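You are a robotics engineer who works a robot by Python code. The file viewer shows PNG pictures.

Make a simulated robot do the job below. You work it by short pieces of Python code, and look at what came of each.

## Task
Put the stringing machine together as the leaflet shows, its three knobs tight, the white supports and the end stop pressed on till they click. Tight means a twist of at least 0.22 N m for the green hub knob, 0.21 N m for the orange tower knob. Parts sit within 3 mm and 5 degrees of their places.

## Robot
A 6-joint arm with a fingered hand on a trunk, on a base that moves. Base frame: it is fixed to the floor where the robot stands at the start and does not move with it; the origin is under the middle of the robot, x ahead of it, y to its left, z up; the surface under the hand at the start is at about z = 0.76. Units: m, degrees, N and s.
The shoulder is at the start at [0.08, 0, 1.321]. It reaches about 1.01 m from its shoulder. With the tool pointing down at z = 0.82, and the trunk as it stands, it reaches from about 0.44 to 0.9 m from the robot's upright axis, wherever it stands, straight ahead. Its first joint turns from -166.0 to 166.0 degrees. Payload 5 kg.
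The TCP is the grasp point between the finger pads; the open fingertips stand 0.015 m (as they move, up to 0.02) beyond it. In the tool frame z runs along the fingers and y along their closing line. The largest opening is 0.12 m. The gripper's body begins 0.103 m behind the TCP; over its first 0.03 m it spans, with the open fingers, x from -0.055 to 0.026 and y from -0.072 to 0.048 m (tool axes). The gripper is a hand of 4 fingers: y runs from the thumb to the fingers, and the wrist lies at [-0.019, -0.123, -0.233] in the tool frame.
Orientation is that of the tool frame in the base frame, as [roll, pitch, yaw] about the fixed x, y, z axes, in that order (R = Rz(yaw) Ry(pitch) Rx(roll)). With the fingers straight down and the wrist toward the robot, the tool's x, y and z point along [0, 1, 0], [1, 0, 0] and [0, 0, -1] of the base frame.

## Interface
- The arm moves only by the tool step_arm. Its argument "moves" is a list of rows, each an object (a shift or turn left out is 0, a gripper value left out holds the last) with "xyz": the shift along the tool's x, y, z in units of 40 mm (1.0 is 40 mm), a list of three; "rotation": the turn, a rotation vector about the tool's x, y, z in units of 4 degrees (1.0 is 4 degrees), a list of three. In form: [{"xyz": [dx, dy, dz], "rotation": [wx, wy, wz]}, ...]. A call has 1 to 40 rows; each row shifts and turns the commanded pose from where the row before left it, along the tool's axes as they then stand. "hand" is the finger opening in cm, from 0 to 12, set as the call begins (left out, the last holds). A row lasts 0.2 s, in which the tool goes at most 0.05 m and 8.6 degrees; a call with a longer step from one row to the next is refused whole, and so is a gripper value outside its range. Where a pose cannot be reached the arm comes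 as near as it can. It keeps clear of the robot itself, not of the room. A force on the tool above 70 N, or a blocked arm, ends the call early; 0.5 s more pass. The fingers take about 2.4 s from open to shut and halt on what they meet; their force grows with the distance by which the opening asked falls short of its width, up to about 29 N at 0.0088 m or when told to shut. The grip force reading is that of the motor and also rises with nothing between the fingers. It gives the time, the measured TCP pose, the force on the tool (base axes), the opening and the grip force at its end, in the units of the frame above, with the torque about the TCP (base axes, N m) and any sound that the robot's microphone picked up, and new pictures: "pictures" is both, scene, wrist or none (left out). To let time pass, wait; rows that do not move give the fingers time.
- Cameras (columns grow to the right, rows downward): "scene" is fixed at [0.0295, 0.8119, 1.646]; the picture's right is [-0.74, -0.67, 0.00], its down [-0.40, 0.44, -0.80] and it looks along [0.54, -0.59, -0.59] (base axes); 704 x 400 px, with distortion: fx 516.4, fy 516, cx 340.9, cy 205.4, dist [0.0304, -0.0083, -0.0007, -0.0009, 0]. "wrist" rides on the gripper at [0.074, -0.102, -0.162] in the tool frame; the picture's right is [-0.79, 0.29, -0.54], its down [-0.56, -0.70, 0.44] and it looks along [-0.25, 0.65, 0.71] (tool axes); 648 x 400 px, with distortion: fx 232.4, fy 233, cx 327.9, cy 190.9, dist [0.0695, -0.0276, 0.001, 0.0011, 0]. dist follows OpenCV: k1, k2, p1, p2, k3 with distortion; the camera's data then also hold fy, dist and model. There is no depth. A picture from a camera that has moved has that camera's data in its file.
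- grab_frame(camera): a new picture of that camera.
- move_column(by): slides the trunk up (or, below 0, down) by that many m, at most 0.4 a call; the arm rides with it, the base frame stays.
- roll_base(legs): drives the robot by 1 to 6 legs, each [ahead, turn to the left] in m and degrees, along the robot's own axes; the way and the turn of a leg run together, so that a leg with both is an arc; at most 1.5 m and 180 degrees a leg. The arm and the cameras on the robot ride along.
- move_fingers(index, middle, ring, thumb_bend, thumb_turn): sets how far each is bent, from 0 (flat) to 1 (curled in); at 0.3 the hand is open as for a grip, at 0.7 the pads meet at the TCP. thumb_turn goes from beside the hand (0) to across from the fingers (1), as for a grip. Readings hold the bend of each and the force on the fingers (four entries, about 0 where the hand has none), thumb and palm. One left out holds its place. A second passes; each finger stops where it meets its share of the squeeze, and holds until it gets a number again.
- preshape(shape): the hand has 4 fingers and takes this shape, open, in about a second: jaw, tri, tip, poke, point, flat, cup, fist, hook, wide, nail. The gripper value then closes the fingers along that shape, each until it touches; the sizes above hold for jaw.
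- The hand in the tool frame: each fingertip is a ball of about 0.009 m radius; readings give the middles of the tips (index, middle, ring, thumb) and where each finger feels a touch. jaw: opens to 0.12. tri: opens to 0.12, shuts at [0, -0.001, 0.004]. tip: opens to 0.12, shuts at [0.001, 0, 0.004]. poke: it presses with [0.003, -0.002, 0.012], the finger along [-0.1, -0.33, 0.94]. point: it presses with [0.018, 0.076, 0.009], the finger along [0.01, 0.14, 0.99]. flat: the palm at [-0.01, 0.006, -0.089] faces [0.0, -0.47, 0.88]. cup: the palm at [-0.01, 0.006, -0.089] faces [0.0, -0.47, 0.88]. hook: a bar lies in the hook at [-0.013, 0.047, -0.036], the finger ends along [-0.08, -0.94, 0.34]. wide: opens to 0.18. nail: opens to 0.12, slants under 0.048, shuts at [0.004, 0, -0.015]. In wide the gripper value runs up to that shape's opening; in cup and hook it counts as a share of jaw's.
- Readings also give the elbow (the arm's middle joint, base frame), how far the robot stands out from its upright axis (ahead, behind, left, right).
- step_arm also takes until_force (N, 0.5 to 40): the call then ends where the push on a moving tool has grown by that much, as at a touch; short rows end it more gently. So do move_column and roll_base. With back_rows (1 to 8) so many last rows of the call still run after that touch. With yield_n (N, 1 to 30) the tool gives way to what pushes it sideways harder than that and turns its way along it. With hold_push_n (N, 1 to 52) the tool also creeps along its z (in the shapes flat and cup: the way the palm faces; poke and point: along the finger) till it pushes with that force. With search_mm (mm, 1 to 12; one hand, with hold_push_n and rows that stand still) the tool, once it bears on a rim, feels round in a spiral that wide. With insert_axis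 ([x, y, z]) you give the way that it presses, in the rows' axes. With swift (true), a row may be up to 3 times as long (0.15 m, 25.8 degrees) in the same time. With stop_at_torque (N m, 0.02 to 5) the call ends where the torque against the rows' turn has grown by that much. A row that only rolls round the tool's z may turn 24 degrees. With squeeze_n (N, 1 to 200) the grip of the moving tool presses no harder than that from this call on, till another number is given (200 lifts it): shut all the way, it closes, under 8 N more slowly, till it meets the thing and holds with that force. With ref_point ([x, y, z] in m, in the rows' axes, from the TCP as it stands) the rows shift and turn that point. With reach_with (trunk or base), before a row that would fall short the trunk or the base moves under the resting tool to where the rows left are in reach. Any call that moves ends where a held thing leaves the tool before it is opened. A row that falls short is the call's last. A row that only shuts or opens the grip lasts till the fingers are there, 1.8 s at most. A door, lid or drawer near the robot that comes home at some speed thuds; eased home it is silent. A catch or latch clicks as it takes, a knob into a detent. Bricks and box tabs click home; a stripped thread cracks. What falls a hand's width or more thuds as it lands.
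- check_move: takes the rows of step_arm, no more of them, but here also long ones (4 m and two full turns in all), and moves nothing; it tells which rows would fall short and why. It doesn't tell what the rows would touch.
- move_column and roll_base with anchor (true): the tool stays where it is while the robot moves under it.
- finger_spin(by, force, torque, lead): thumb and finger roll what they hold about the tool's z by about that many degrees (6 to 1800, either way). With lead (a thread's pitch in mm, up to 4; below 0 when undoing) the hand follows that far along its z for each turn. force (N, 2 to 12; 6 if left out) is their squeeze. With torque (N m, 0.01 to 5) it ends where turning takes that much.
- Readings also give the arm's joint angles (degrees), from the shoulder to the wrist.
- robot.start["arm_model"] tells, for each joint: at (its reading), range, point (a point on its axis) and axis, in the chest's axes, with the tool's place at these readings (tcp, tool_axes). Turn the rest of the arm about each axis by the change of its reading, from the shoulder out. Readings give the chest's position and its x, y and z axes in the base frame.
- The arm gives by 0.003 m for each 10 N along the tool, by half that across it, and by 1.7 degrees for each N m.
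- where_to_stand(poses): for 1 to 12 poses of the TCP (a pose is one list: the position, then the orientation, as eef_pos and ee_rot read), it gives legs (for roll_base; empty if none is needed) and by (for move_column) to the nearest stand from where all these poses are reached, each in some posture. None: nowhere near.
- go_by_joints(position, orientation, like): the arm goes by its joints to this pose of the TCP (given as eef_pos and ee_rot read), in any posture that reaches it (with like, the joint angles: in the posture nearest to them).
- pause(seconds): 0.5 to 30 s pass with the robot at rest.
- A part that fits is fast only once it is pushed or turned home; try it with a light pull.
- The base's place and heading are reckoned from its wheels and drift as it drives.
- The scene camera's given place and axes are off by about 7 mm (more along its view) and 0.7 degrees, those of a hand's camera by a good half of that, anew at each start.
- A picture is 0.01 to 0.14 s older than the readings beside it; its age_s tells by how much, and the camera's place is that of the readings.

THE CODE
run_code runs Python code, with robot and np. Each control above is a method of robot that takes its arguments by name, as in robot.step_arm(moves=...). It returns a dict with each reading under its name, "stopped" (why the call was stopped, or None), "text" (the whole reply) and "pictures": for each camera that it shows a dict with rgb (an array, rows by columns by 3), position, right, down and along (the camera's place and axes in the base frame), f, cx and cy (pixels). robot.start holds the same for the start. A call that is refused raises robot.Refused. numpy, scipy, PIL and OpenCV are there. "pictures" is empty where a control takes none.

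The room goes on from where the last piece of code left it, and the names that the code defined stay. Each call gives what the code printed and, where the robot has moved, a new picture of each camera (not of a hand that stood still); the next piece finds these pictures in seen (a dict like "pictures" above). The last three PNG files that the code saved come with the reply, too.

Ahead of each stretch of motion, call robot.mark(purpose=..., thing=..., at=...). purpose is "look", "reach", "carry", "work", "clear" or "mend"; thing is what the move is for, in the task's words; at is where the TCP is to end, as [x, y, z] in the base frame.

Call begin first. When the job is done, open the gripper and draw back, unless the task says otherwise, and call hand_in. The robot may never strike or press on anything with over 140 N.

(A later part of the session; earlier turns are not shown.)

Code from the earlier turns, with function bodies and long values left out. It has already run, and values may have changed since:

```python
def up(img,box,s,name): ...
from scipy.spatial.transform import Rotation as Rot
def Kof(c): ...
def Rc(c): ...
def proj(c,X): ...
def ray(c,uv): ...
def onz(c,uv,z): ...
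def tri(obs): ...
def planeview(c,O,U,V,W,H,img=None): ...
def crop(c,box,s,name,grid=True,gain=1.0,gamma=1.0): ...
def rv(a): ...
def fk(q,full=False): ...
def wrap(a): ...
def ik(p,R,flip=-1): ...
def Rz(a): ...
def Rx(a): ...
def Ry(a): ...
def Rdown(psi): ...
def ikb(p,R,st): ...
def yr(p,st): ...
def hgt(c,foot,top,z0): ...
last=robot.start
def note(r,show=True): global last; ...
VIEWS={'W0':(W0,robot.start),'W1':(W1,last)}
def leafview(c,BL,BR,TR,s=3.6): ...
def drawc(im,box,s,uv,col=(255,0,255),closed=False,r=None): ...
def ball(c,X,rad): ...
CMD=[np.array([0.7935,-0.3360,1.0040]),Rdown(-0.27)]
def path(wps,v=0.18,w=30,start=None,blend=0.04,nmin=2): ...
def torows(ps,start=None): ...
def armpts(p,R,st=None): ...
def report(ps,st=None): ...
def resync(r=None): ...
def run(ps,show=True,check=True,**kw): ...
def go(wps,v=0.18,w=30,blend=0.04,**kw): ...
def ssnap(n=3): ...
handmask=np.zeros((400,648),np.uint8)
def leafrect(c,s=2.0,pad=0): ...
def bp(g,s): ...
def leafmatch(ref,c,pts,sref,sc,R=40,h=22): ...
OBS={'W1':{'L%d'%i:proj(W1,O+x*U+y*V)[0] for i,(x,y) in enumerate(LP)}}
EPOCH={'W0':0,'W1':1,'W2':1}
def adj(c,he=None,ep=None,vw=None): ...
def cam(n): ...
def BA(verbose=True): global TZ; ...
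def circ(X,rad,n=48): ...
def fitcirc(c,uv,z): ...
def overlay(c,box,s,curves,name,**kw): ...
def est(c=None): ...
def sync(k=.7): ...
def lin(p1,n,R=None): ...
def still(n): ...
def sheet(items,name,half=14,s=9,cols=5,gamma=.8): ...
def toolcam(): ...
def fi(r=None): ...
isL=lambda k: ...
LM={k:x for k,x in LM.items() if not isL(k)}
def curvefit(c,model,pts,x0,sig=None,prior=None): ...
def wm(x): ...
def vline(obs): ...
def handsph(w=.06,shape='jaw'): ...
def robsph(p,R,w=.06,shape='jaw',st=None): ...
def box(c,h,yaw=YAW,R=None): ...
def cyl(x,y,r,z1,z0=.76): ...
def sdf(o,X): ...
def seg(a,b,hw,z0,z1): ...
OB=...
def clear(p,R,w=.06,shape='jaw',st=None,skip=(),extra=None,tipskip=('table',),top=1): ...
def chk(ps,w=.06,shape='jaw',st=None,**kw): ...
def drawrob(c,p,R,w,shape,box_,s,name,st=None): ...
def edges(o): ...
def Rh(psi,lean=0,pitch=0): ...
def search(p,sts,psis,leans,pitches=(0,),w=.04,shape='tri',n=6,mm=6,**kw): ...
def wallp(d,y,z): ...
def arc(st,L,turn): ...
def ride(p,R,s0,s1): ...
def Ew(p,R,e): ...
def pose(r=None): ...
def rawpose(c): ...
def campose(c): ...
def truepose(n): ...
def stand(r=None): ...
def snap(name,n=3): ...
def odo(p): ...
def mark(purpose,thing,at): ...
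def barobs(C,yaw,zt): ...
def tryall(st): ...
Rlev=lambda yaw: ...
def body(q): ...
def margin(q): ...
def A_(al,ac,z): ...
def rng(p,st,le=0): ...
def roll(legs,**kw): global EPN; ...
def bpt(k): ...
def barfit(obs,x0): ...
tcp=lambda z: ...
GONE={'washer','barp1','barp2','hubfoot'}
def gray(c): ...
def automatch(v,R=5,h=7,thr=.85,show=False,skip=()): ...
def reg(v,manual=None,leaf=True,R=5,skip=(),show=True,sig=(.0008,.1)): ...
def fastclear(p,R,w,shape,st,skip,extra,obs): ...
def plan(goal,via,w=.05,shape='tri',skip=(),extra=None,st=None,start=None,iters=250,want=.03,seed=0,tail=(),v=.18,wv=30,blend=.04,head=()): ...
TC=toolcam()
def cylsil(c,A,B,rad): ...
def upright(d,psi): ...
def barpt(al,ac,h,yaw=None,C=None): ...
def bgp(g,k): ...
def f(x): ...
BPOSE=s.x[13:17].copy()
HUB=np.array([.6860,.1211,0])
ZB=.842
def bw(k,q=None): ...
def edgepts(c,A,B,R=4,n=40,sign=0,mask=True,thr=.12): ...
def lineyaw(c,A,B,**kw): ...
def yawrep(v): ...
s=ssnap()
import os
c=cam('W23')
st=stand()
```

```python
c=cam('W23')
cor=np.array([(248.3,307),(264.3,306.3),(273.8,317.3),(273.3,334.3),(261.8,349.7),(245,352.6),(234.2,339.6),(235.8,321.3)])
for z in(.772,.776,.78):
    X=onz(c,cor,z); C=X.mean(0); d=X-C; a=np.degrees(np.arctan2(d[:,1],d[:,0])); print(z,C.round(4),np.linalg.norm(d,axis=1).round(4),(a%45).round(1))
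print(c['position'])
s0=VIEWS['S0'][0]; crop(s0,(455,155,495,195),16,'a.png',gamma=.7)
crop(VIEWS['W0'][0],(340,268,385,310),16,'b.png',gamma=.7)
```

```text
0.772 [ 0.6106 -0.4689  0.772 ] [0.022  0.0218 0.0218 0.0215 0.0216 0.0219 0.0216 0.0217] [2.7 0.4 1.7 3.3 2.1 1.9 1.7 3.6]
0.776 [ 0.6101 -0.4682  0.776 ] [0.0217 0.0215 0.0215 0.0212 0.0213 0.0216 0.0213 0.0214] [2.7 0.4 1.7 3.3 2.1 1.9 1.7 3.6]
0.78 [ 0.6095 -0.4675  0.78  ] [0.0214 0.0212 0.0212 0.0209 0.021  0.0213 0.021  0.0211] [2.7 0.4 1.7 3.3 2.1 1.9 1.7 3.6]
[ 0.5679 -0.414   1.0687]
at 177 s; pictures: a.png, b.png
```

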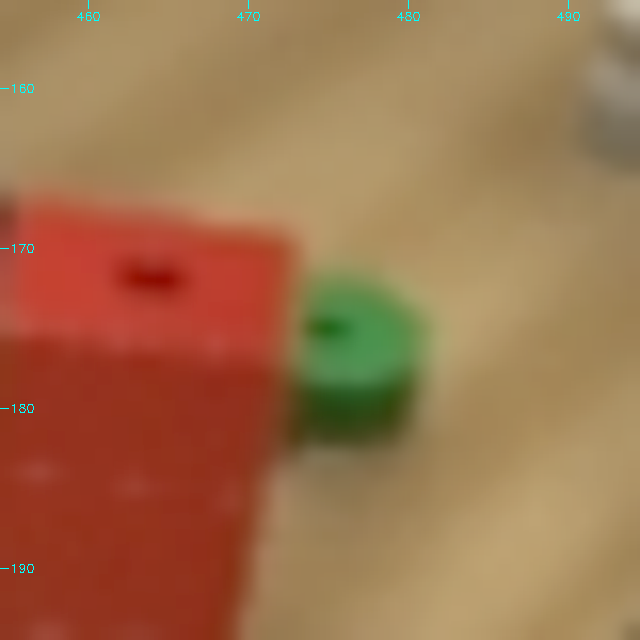

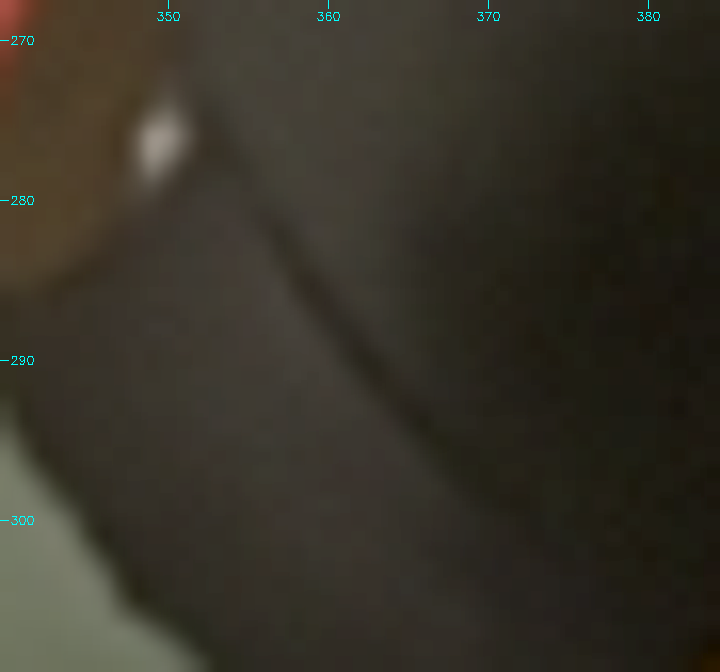

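```python
CMD[0],CMD[1]=est(); print(CMD[0])
OB['green']=cyl(.6098,-.468,.021,.778)
G0=np.array([.6098,-.468,.778]); PSI=24.7
p0=CMD[0]
ps=plan((G0+[0,0,.045],Rh(PSI)),[([.68,-.30,.925],Rh(15)),(G0+[.005,.01,.09],Rh(PSI))],w=.062,shape='tri',head=[(p0+[-.003,-.012,.018],Rh(8))],skip=('boR','biR'),iters=150)
chk(ps,.062,'tri')
print(np.array([p for p,_ in ps]).round(3))
```

```text
[ 0.7137 -0.087   0.9136]
via [[0.661, -0.301, 0.92], [0.627, -0.447, 0.875]]
rows 15 min joint margin 11 at 10 [(0.032, 'armR1', 'tip', 14), (0.032, 'armR2', 'tip', 14), (0.032, 'red', 'tip', 9), (0.035, 'green', 'tip', 14)]
rows 15 min joint margin 11 at 10 [(0.013, 'boR', 'tip', 0), (0.026, 'biR', 'tip', 0), (0.032, 'armR1', 'tip', 14), (0.032, 'armR2', 'tip', 14)]
[[ 0.713 -0.091  0.919]
 [ 0.709 -0.107  0.927]
 [ 0.701 -0.138  0.929]
 [ 0.692 -0.173  0.927]
 [ 0.684 -0.207  0.926]
 [ 0.675 -0.242  0.924]
 [ 0.667 -0.276  0.921]
 [ 0.659 -0.31   0.916]
 [ 0.651 -0.344  0.907]
 [ 0.643 -0.377  0.897]
 [ 0.635 -0.41   0.886]
 [ 0.627 -0.438  0.87 ]
 [ 0.618 -0.458  0.848]
 [ 0.612 -0.465  0.829]
 [ 0.61  -0.468  0.823]]
at 177 s; pictures: none, as the robot has not moved
```

```python
mark('reach','green hub knob',G0)
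r=run(ps,hand=6.2); fi()
c=snap('W35'); reg('W35'); crop(VIEWS['W35'][0],(0,0,648,400),2,'a.png')
c=cam('W35'); uv=proj(c,G0)[0]; print(uv); crop(c,(uv[0]-40,uv[1]-40,uv[0]+40,uv[1]+40),11,'b.png',gamma=.7)
```

```text
t 180.2 pos [0.6079, -0.4717, 0.8256] rot [-179.9, -0.1, 114.6] F [0.4, 0.9, -0.2] T [-0.01, -0.01, 0.0] w 0.061 ff 0.1 q [38.0, 21.2, 0.0, 76.2, 37.2, -97.9, -88.0] stop None
{"joints allow a turn about the tool's z of": [190.0, -60.0]}
   meas-cmd mm [-1.4 -2.   2.6] deg [ 0.05  0.13 -0.05]
   tips [0.0106, 0.0397, 0.0054] [-0.0112, 0.0401, 0.0059] [0.0003, -0.0405, 0.0036] forces [0.0, 0.0, 0.0, 0.0, 0.1, 0.0] bend [0.49, 0.49, 0.95, 0.51, 1.0]
reg W35 ['leafBR', 'redhole', 'green'] 20 rms 0.39 corr mm [ 1.4  0.2 -0.1] [-0.11  0.24 -0.1 ]
[305.3544 252.3186]
at 180 s; pictures: scene, wrist, a.png, b.png
```

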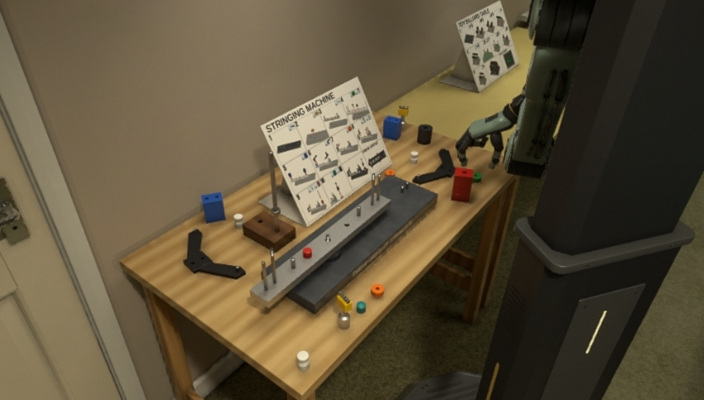

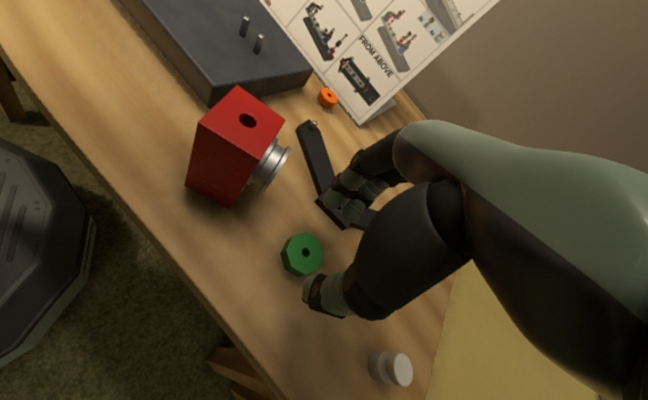

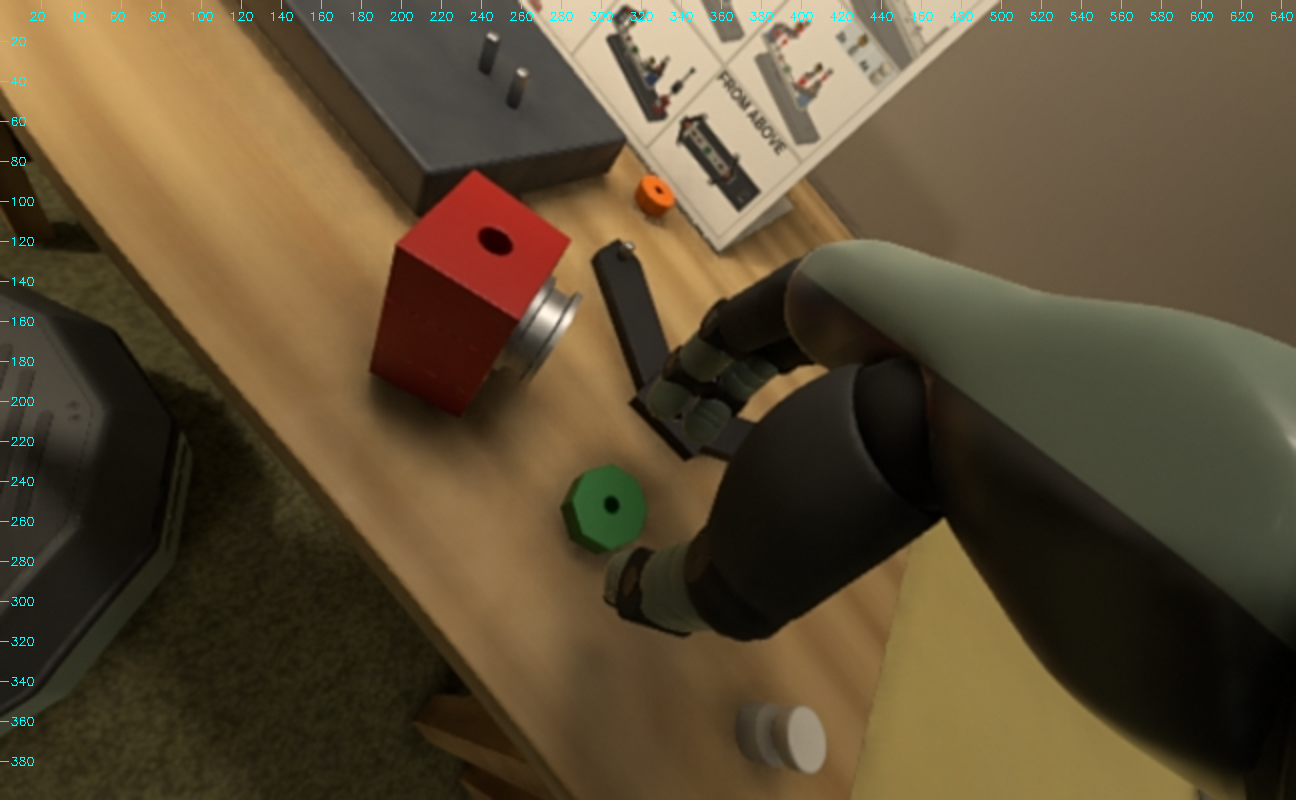

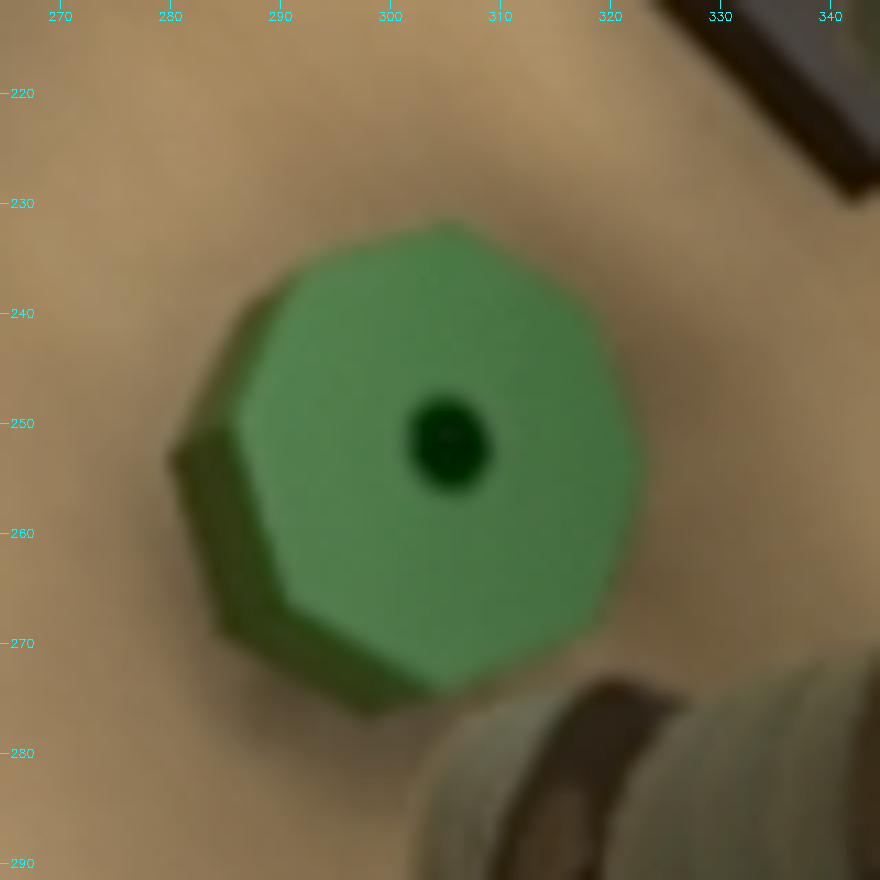

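```python
c=cam('W35'); c2=cam('W23')
top=np.array([(305.3,231.7),(317.7,239),(323.3,253.7),(319,268),(304.7,274.7),(290.7,266.7),(285.7,250.3),(292,236)])
bot={6:(280,253),5:(284.5,268.7),4:(298,276.8),7:(286.7,239.3)}
X,e=tri([(c,(305.4,251.9)),(c2,(254.9,328.1))]); print(X,e)
for z in(.774,.778,.782):
    X=onz(c,top,z); C=X.mean(0); d=X-C; a=np.degrees(np.arctan2(d[:,1],d[:,0])); print(z,C.round(4),np.linalg.norm(d,axis=1).mean().round(4),(a%45).round(1))
    print([hgt(c,bot[i],top[i],.76)[1] for i in bot])
print(truepose('W35')[0],CMD[0],est()[0])
crop(c,(305,75,350,120),14,'a.png',gamma=.7)
uv=proj(cam('W12'),LM['or2'])[0]; print(uv)
it=[]
for v in VIEWS:
    if v[0]=='W':
        for k in('or1','or2'):
            cc=cam(v); uv=proj(cc,LM[k])[0]; D=np.linalg.norm(cc['position']-LM[k])
            if 15<uv[0]<633 and 15<uv[1]<385 and not handmask[int(uv[1]),int(uv[0])]: it.append((D,v,k,uv))
it.sort(key=lambda x:x[0]); sheet([(v,k,uv) for D,v,k,uv in it[:10]],'b.png',half=22,s=6)
```

```text
[ 0.6093 -0.4676  0.7793] [array([0., 0.]), array([-0., -0.])]
0.774 [ 0.6122 -0.4682  0.774 ] 0.0213 [2.9 3.5 3.8 5.2 1.5 2.6 3.9 3.8]
[np.float64(0.013), np.float64(0.0135), np.float64(0.014), np.float64(0.0125)]
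0.778 [ 0.6099 -0.4677  0.778 ] 0.0209 [2.9 3.5 3.8 5.2 1.5 2.6 3.9 3.8]
[np.float64(0.013), np.float64(0.0135), np.float64(0.014), np.float64(0.0125)]
0.782 [ 0.6076 -0.4672  0.782 ] 0.0205 [2.9 3.5 3.8 5.2 1.5 2.6 3.9 3.8]
[np.float64(0.013), np.float64(0.0135), np.float64(0.014), np.float64(0.0125)]
[ 0.6101 -0.4699  0.8254] [ 0.6098 -0.468   0.823 ] [ 0.609  -0.4697  0.8259]
[145.941  420.4399]
at 180 s; pictures: a.png, b.png
```

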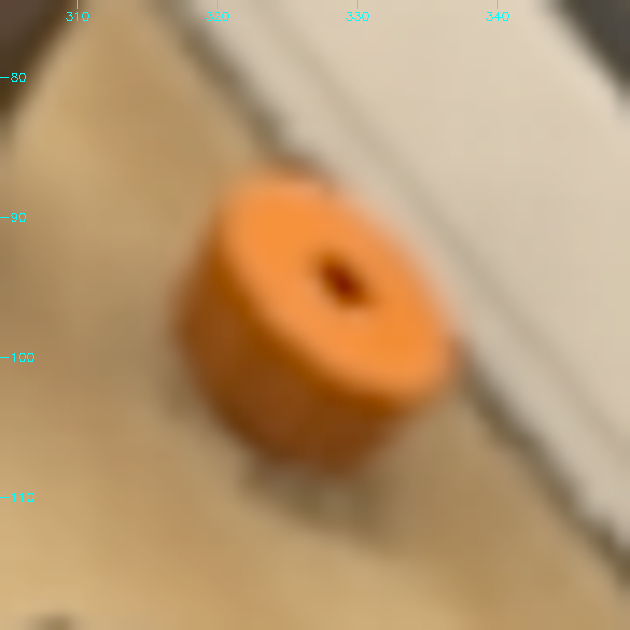

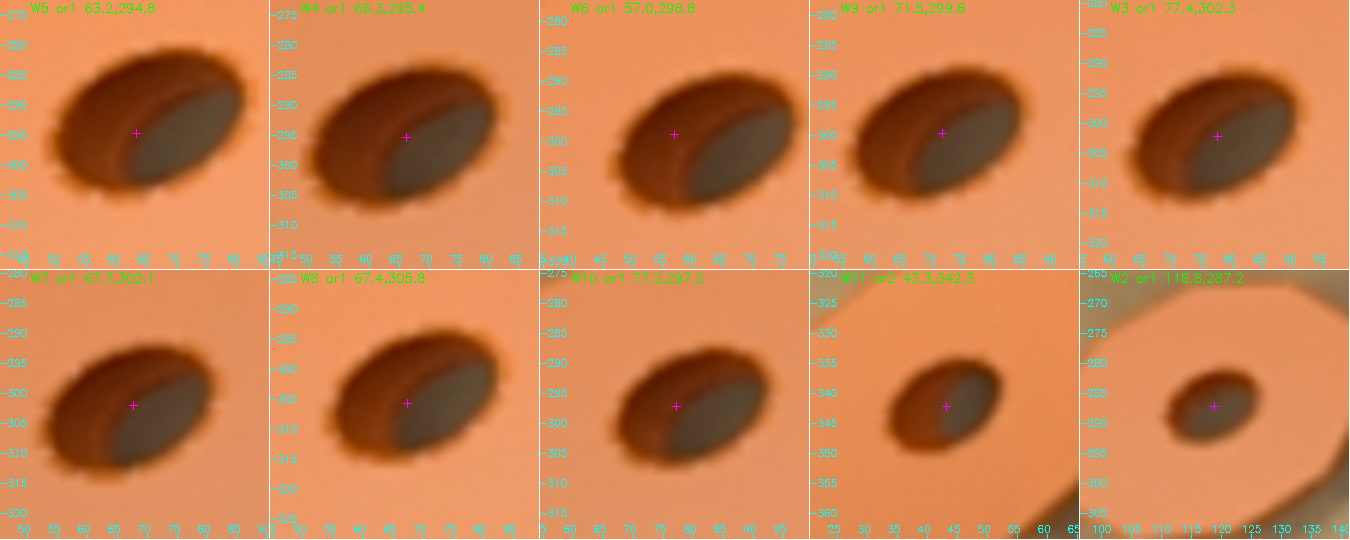

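```python
def settrue(v,k=.7):
    p,R=truepose(v); p2,R2=est(); CMD[0]=k*p+(1-k)*p2; CMD[1]=Rot.from_matrix(np.array([R,R2])).mean([.4,.6]).as_matrix()
settrue('W35')
G0=np.array([.6095,-.4676,.7775]); PSI=25.3
r=go([(G0+[0,0,.012],Rh(PSI)),(G0,Rh(PSI))],v=.08,blend=.008,hand=5.4); fi()
r=run(still(6),hand=2.0,squeeze_n=16); fi()
c=snap('W36'); c=cam('W36'); uv=proj(c,G0)[0]; crop(c,(uv[0]-50,uv[1]-50,uv[0]+50,uv[1]+50),9,'b.png',gamma=.7)
```

```text
t 181.6 pos [0.6082, -0.4698, 0.7774] rot [180.0, 0.3, 115.2] F [0.3, -0.5, -0.5] T [-0.01, 0.05, 0.0] w 0.0542 ff 0.1 q [38.0, 21.3, 0.0, 67.9, 37.0, -91.3, -93.6] stop None
{"joints allow a turn about the tool's z of": [240.0, -70.0]}
   meas-cmd mm [-0.8 -0.5 -0.1] deg [-0.27 -0.13 -0.05]
   tips [0.0114, 0.0359, 0.0053] [-0.0115, 0.0361, 0.0048] [-0.0001, -0.0371, 0.004] forces [0.0, 0.0, 0.0, 0.0, 0.0, 0.1] bend [0.52, 0.52, 0.95, 0.52, 1.0]
t 183.7 pos [0.608, -0.4696, 0.7776] rot [180.0, 0.3, 115.2] F [0.0, 0.2, 0.1] T [0.01, -0.07, -0.01] w 0.0342 ff 15.8 q [38.0, 21.2, 0.0, 68.0, 37.0, -91.3, -93.6] stop None
{'mean force': [0.0, -0.02, 0.04], 'touch': [[0.0104, 0.0187, 0.0045], [-0.0085, 0.0188, 0.0037], None, [0.0006, -0.0199, 0.0027]], "joints allow a turn about the tool's z of": [240.0, -70.0]}
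   meas-cmd mm [-1.  -0.3  0.1] deg [-0.27 -0.13 -0.05]
   tips [0.0119, 0.0242, 0.0049] [-0.011, 0.0252, 0.004] [-0.0003, -0.0273, 0.0037] forces [8.5, 7.1, 0.1, 0.0, 14.9, 0.1] bend [0.59, 0.6, 1.0, 0.58, 1.0]
at 184 s; pictures: scene, wrist, b.png
```

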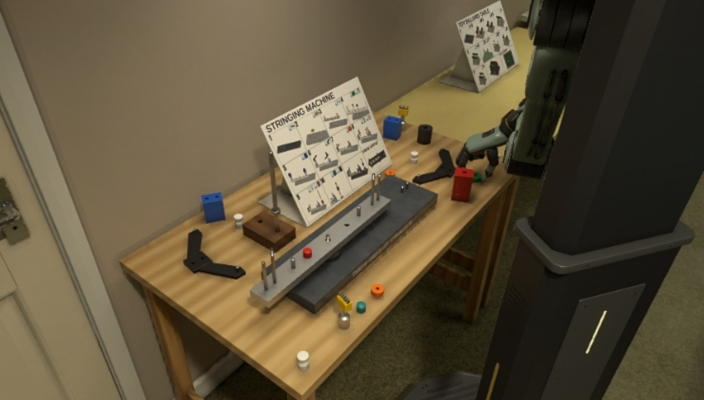

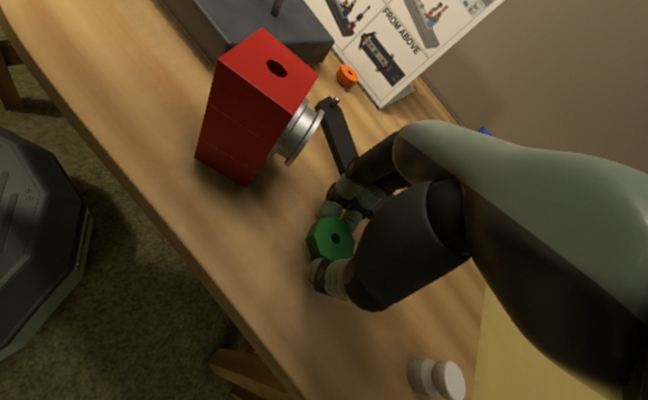

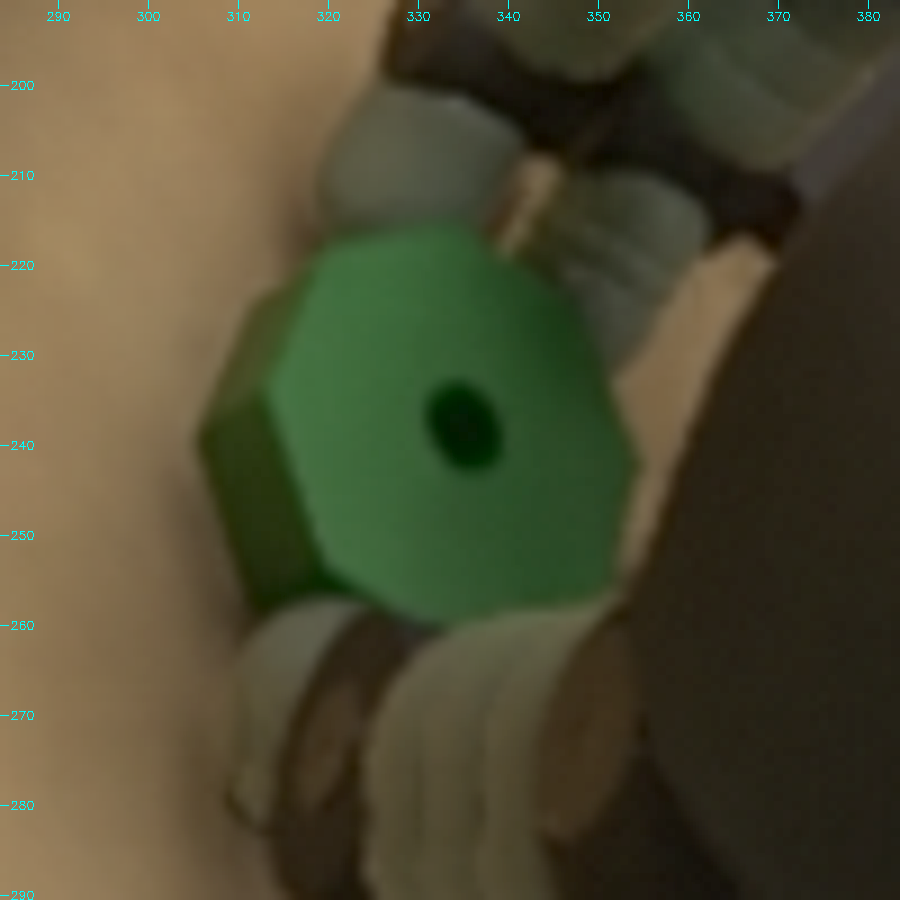

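```python
GONE.add('green'); GONE.add('lock'); OB.pop('green',None)
reg('W36')
tc=dict(TC); 
def tz(uv,z): return onz(TC,np.array(uv,float),z)
for z in(-.004,-.0015,.001): print(z,tz((335,237.8),z).round(4), np.linalg.norm(tz([(320,217.7),(313.2,234),(319.5,253.3),(354.3,242),(351.8,256.8),(334.5,215.7)],z)-tz((335,237.8),z),axis=1).round(4))
print(truepose('W36')[0],CMD[0])
KX=np.array([[0,0,.006,.021]])
for psi in (80,90,95,100,105,110): print(psi,[round(margin(ikb([*HUB[:2],z],Rh(psi),stand()))) for z in(.86,.875,.895,.92)],clear([*HUB[:2],.86],Rh(psi),.05,'tri',skip=('stud','bar','hub')))
for psi in (-30,-40,-50,-55,-60): print(psi,[round(margin(ikb([*HUB[:2],z],Rh(psi),stand()))) for z in(.86,.875,.895,.92)],clear([*HUB[:2],.86],Rh(psi),.05,'tri',skip=('stud','bar','hub')))
print([ (psi,clear([*HUB[:2],.858],Rh(psi),.05,'tri',skip=('stud','bar','hub'))) for psi in range(-50,110,20)])
```

```text
reg W36 [] 11 rms 0.15 corr mm [-0.1 -0.6 -1.4] [-0.03  0.12 -0.06]
-0.004 [ 0.0008  0.0003 -0.004 ] [0.0208 0.0208 0.0211 0.0203 0.0211 0.0201]
-0.0015 [-0.0005  0.0019 -0.0015] [0.0211 0.0211 0.0214 0.0206 0.0215 0.0204]
0.001 [-0.0017  0.0035  0.001 ] [0.0214 0.0215 0.0218 0.0209 0.0218 0.0207]
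[ 0.6089 -0.4673  0.7759] [ 0.6095 -0.4676  0.7775]
80 [19, 17, 14, 11] ((0.017, 'lock', 'fing'), 18.92053059018565)
90 [14, 12, 9, 6] ((0.019, 'lock', 'fing'), 13.596695684802711)
95 [11, 9, 6, 3] ((0.02, 'lock', 'fing'), 11.002367497165153)
100 [8, 7, 4, 1] ((0.018, 'lock', 'fing'), 8.464523166988187)
105 [6, 4, 2, -1] ((0.018, 'lock', 'fing'), 5.989111227315902)
110 [4, 2, -1, -4] ((0.017, 'lock', 'fing'), 3.580794434386519)
-30 [13, 13, 14, 11] ((0.042, 'lock', 'tip'), np.float64(12.655572520880789))
-40 [14, 12, 9, 6] ((0.036, 'lock', 'thumb'), 13.758438496549843)
-50 [8, 6, 3, 0] ((0.029, 'lock', 'thumb'), 7.765998995417675)
-55 [5, 3, 0, -3] ((0.027, 'lock', 'thumb'), 4.892477489199564)
-60 [2, 0, -2, -5] ((0.024, 'lock', 'thumb'), 2.1149794990928683)
[(-50, ((0.029, 'lock', 'thumb'), 8.026925831791317)), (-30, ((0.042, 'lock', 'thumb'), np.float64(12.607096822389067))), (-10, ((0.044, 'plate', 'tip'), np.float64(9.174393707862695))), (10, ((0.044, 'plate', 'tip'), np.float64(6.498844222620388))), (30, ((0.036, 'lock', 'tip'), np.float64(7.200504684524513))), (50, ((0.025, 'lock', 'fing'), np.float64(12.903342616051015))), (70, ((0.017, 'lock', 'fing'), np.float64(22.196891063501134))), (90, ((0.018, 'lock', 'fing'), 13.860059539832775))]
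at 184 s; pictures: none, as the robot has not moved
```

```python
KX=np.array([[0,0,.006,.021]]); PSI=90
H1=np.array([HUB[0],HUB[1],.913])
ps=plan((H1,Rh(PSI)),[([.60,-.45,.92],Rh(28)),([.61,-.10,.95],Rh(60))],w=.036,shape='tri',extra=KX,head=[(CMD[0]+[0,0,.04],CMD[1])],iters=200,v=.2,wv=35)
print(np.array([p for p,_ in ps]).round(3))
```

```text
via [[0.693, -0.363, 0.923], [0.747, -0.055, 0.988]]
rows 22 min joint margin 7 at 21 [(-0.002, 'table', 'held', 0), (0.026, 'armR1', 'fing', 0), (0.026, 'armR2', 'fing', 0), (0.028, 'stud', 'held', 21)]
[[ 0.61  -0.468  0.785]
 [ 0.612 -0.465  0.806]
 [ 0.623 -0.45   0.833]
 [ 0.641 -0.428  0.858]
 [ 0.66  -0.404  0.882]
 [ 0.679 -0.38   0.905]
 [ 0.693 -0.35   0.922]
 [ 0.701 -0.315  0.933]
 [ 0.708 -0.278  0.941]
 [ 0.714 -0.241  0.948]
 [ 0.721 -0.203  0.956]
 [ 0.727 -0.166  0.964]
 [ 0.734 -0.129  0.972]
 [ 0.74  -0.091  0.98 ]
 [ 0.742 -0.056  0.981]
 [ 0.736 -0.023  0.974]
 [ 0.725  0.007  0.961]
 [ 0.715  0.038  0.948]
 [ 0.704  0.069  0.935]
 [ 0.694  0.097  0.923]
 [ 0.688  0.115  0.916]
 [ 0.686  0.121  0.913]]
at 184 s; pictures: none, as the robot has not moved
```

```python
mark('carry','green hub knob',[HUB[0],HUB[1],.862])
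r=run(ps); fi()
c=snap('W37'); reg('W37'); crop(VIEWS['W37'][0],(0,0,648,400),2,'a.png')
c=cam('W37'); S=np.array([*HUB[:2],.858]); uv=proj(c,S)[0]; print(uv)
overlay(c,(uv[0]-35,uv[1]-50,uv[0]+65,uv[1]+30),10,cylsil(c,S-[0,0,.016],S,.004),'b.png',gamma=.7)
```

```text
t 188.5 pos [0.6848, 0.1194, 0.9112] rot [-179.8, 0.4, -179.9] F [0.0, 0.0, 0.4] T [0.01, 0.0, -0.02] w 0.0332 ff 16.2 q [-37.6, 5.1, 0.0, 113.1, 38.7, -108.0, -67.4] stop None
{'touch': [[0.0098, 0.0193, 0.0045], [-0.0092, 0.0182, 0.0051], None, [0.0019, -0.0202, 0.0032]], "joints allow a turn about the tool's z of": [140.0, -10.0]}
   meas-cmd mm [-1.2  0.  -1.8] deg [-0.2  -0.4   0.15]
   tips [0.0112, 0.0256, 0.005] [-0.0126, 0.0245, 0.0053] [-0.0003, -0.0273, 0.0037] forces [8.4, 5.8, 0.1, 0.1, 14.2, 0.0] bend [0.59, 0.6, 1.0, 0.58, 1.0]
reg W37 ['or2'] 0 rms 0.25 corr mm [ 0.4 -0.6 -0.3] [-0.05 -0.04 -0.  ]
[303.4436 254.7391]
at 189 s; pictures: scene, wrist, a.png, b.png
```

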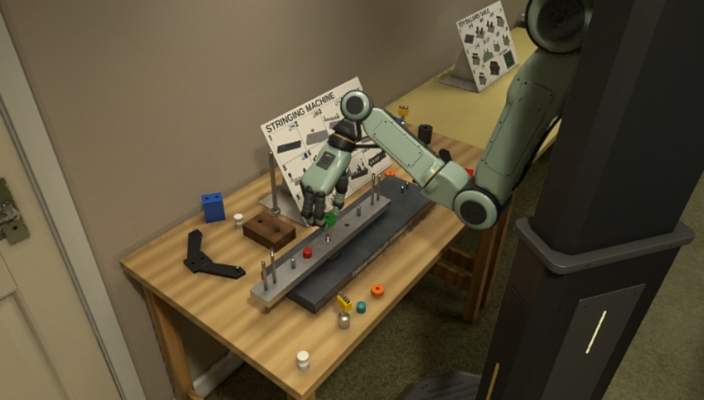

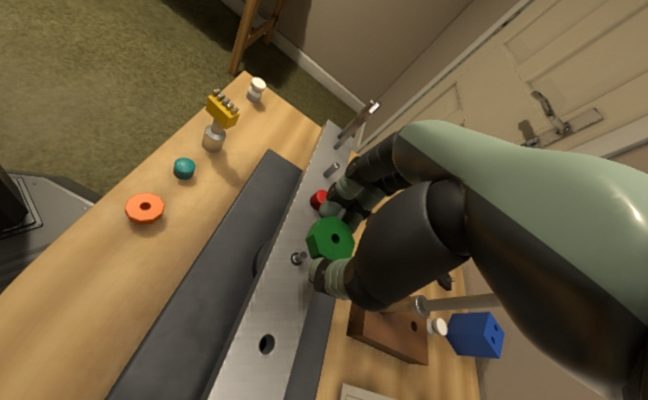

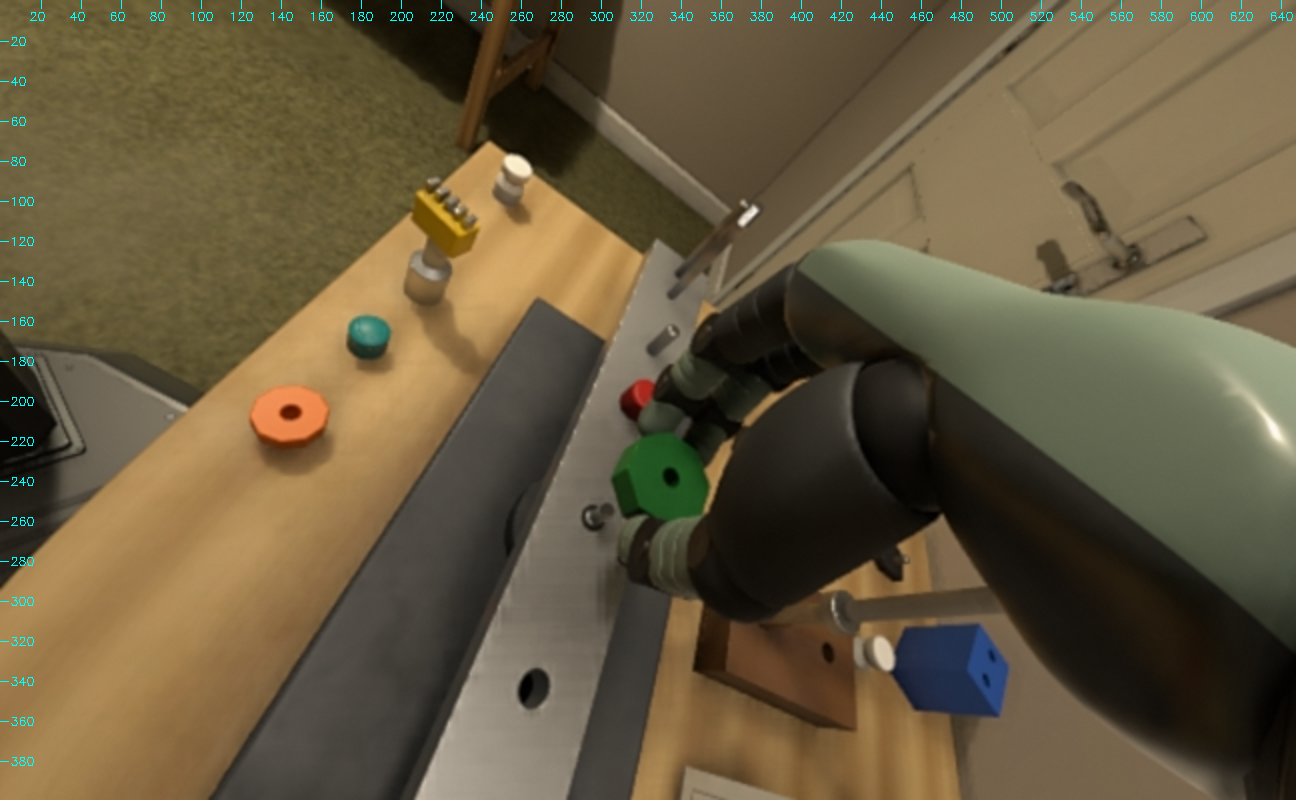

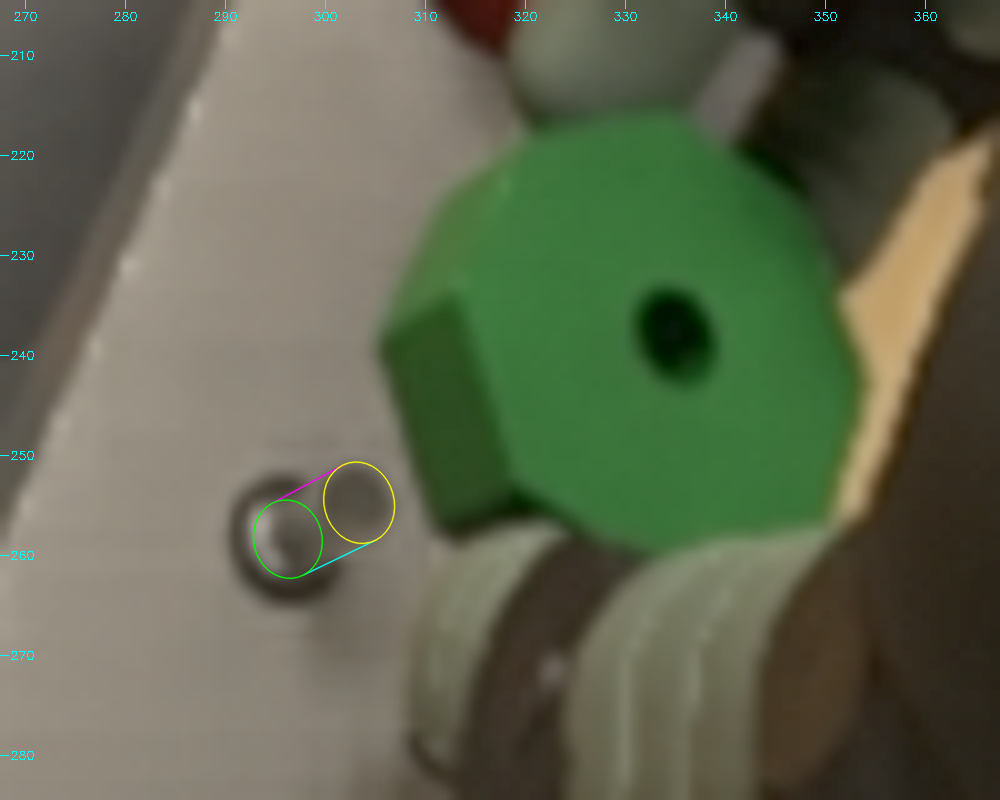

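```python
reg('W37',manual={'hubtip':(303.2,254.7)})
print(onz(cam('W37'),(303.2,254.7),.858), truepose('W37')[0], est()[0], CMD[0])
settrue('W37')
KO=np.array([.0007,.0001,0])
def over(C,z,psi,off=None):
    R=Rh(psi); o=KO if off is None else off; p=np.array([C[0],C[1],z])-R@np.array([o[0],o[1],0]); return p,R
HC=np.array([.6862,.1213])
r=go([over(HC,.895,90),over(HC,.881,90)],v=.06,blend=.005)
r=run(lin(over(HC,.858,90)[0],10),until_force=3); fi(); print(est()[0])
```

```text
reg W37 ['or2', 'hubtip'] 0 rms 0.44 corr mm [ 0.6 -0.5  0.2] [-0.05 -0.05  0.03]
[0.6861 0.1213 0.858 ] [0.6865 0.1213 0.9111] [0.6854 0.1216 0.911 ] [0.686  0.1211 0.913 ]
t 190.0 pos [0.6865, 0.1196, 0.8811] rot [-179.9, -0.5, -180.0] F [-0.1, 0.3, -0.5] T [0.03, 0.0, 0.0] w 0.0332 ff 16.1 q [-37.5, 4.2, 0.0, 108.9, 38.1, -104.6, -70.2] stop None
{'touch': [[0.0098, 0.0196, 0.0045], [-0.0091, 0.0188, 0.0051], None, [0.0021, -0.0202, 0.0033]], "joints allow a turn about the tool's z of": [140.0, -20.0]}
   meas-cmd mm [-0.4  0.1  0.1] deg [-0.1   0.5   0.05]
t 192.3 pos [0.6848, 0.1195, 0.8655] rot [-180.0, -0.3, 179.9] F [0.0, -0.4, 1.8] T [0.01, -0.05, -0.01] w 0.0333 ff 15.9 q [-37.5, 3.4, 0.0, 107.0, 37.7, -102.3, -71.9] stop stopped in row 9: the force on the tool changed by as much as was asked; the commanded pose now lies on the row's line, as far along as the tool got
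{'touch': [[0.0103, 0.0173, 0.0043], [-0.0092, 0.0179, 0.0043], None, [-0.0008, -0.0197, 0.0035]], "joints allow a turn about the tool's z of": [150.0, -20.0], 'stopped in row 9': "the force on the tool changed by as much as was asked; the commanded pose now lies on the row's line, as far along as the tool got"}
   tips [0.0109, 0.0253, 0.0042] [-0.0115, 0.0244, 0.0049] [-0.0007, -0.0274, 0.0027] forces [7.7, 6.5, 0.0, 0.0, 14.3, 0.0] bend [0.6, 0.6, 1.0, 0.58, 1.0]
[0.6851 0.1213 0.865 ]
at 192 s; pictures: scene, wrist
```

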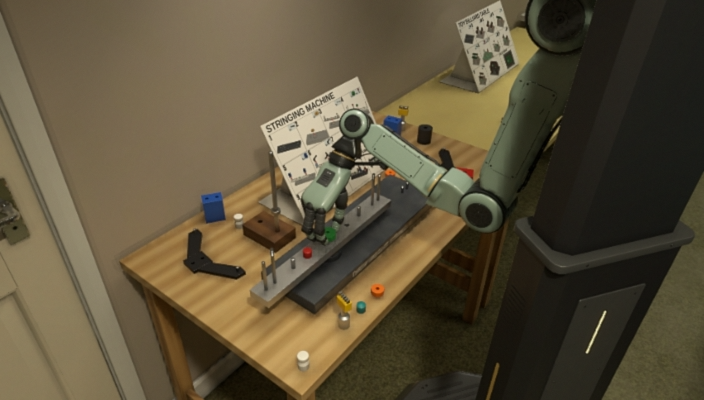

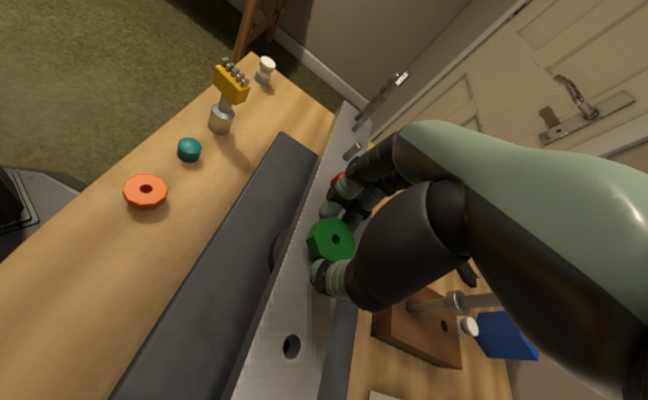

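```python
def rollrows(deg,step=15):
    n=int(np.ceil(abs(deg)/step))+1; w=np.ones(n); w[0]=w[-1]=.5; w=w/w.sum()*deg
    return [{'rotation':[0,0,float(a/4)]} for a in w]
def psi_of(R): return float(np.degrees(np.arctan2(R[1,1],R[0,1])))
mark('work','green hub knob',[HUB[0],HUB[1],.859])
p0=est()[0]
r=note(robot.step_arm(moves=rollrows(135,14),hold_push_n=3,stop_at_torque=.28)); print(r['text'][:400]); fi()
CMD[0],CMD[1]=est(); print(CMD[0],CMD[0]-p0,psi_of(CMD[1]))
c=snap('W38'); crop(c,(280,190,390,290),9,'b.png',gamma=.7)
```

```text
t 195.4 pos [0.6849, 0.1195, 0.8639] rot [-179.9, 0.1, 45.0] F [2.1, 0.3, 2.1] T [0.01, -0.04, 0.03] w 0.0335 ff 15.9 q [-72.6, -0.7, 0.0, 111.6, -38.5, -104.9, 74.8] stop None
t: 195.4
eef_pos: [0.6849, 0.1195, 0.8639]
ee_rot: [-179.9, 0.1, 45.0]
wrist_force: [2.1, 0.3, 2.1]
wrist_torque: [0.01, -0.04, 0.03]
width: 0.0335
finger_force: 15.9
shape: tri
bend: [0.59, 0.6, 1.0, 0.58, 1.0]
finger forces: [9.1, 6.4, 0.0, 0.0, 14.1, 0.0]
fingertips: [[0.0123, 0.025, 0.0043], [-0.0115, 0.0244, 0.0049], [-0.0334, -0.0045, -0.078], [-0.0001, -0.0272, 0.0037]]
touch: [[0.01, 0.019
   tips [0.0123, 0.025, 0.0043] [-0.0115, 0.0244, 0.0049] [-0.0001, -0.0272, 0.0037] forces [9.1, 6.4, 0.0, 0.0, 14.1, 0.0] bend [0.59, 0.6, 1.0, 0.58, 1.0]
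[0.6847 0.122  0.8641] [-0.0003  0.0007 -0.0009] -44.950973280901884
at 195 s; pictures: scene, wrist, b.png
```

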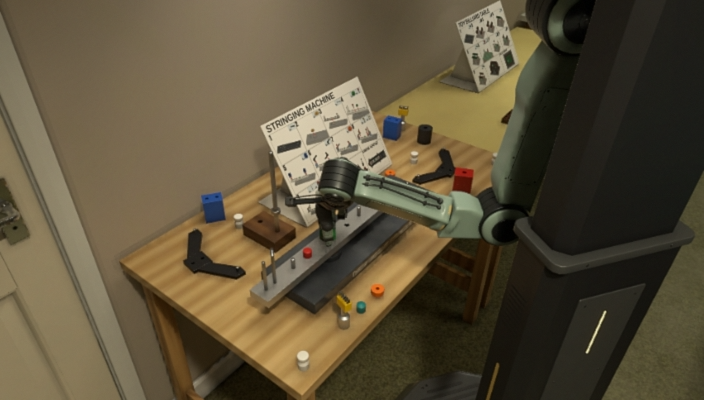

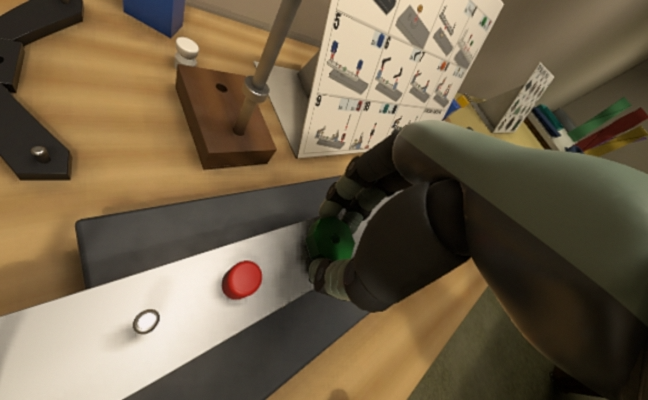

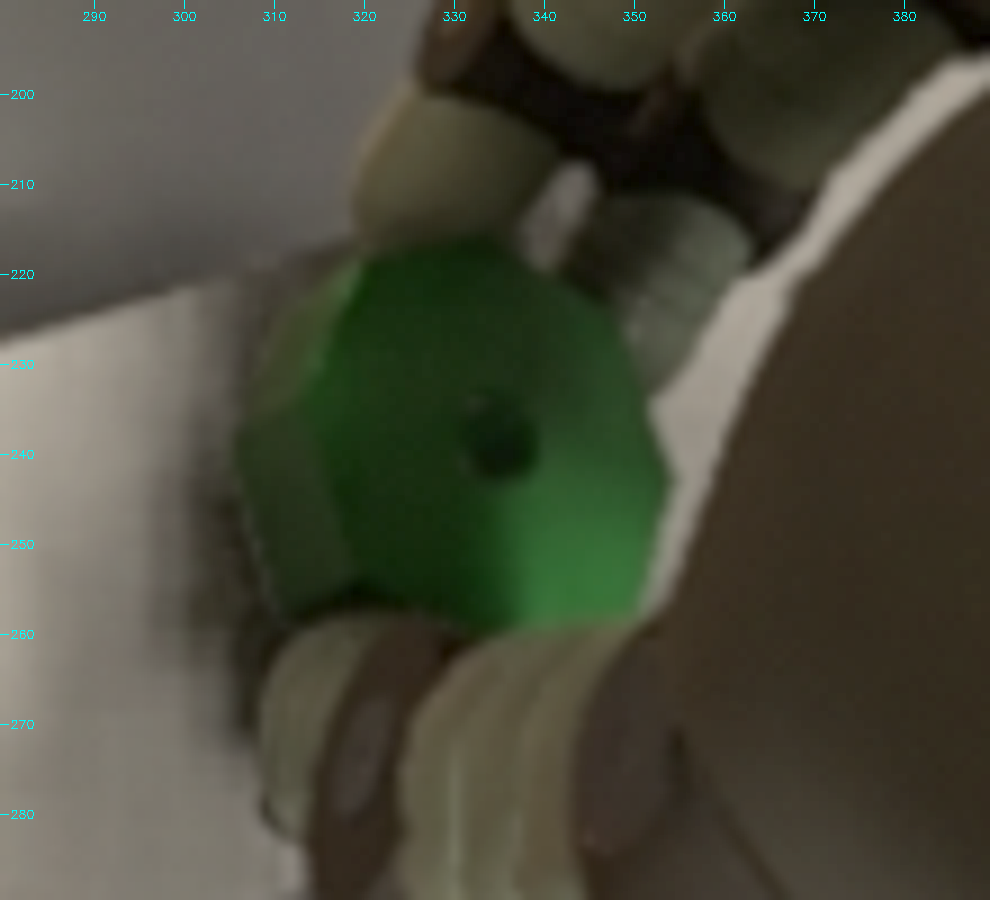

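```python
r=note(robot.preshape(shape='tip')); fi()
CMD[0],CMD[1]=est()
c=snap('W39'); reg('W39'); print(truepose('W39')[0],CMD[0]); crop(c,(280,190,390,290),9,'b.png',gamma=.7)
```

```text
t 196.3 pos [0.6836, 0.1211, 0.8652] rot [-179.9, 0.3, 45.0] F [0.6, 1.1, 0.1] T [-0.06, -0.05, -0.02] w 0.1118 ff 0.0 q [-72.5, -0.6, 0.0, 111.5, -38.2, -104.9, 74.7] stop None
   tips [0.0008, 0.0626, 0.0056] [-0.0113, -0.0032, -0.0541] [0.0006, -0.0683, 0.0028] forces [0.0, 0.0, 0.0, 0.0, 0.0, 0.0] bend [0.32, 0.92, 0.96, 0.33, 0.97]
reg W39 ['aLp1', 'baseBL'] 27 rms 0.44 corr mm [ 0.8 -1.1  0.5] [ 0.2  -0.01 -0.05]
[0.6841 0.1236 0.863 ] [0.6834 0.1237 0.864 ]
at 196 s; pictures: scene, wrist, b.png
```

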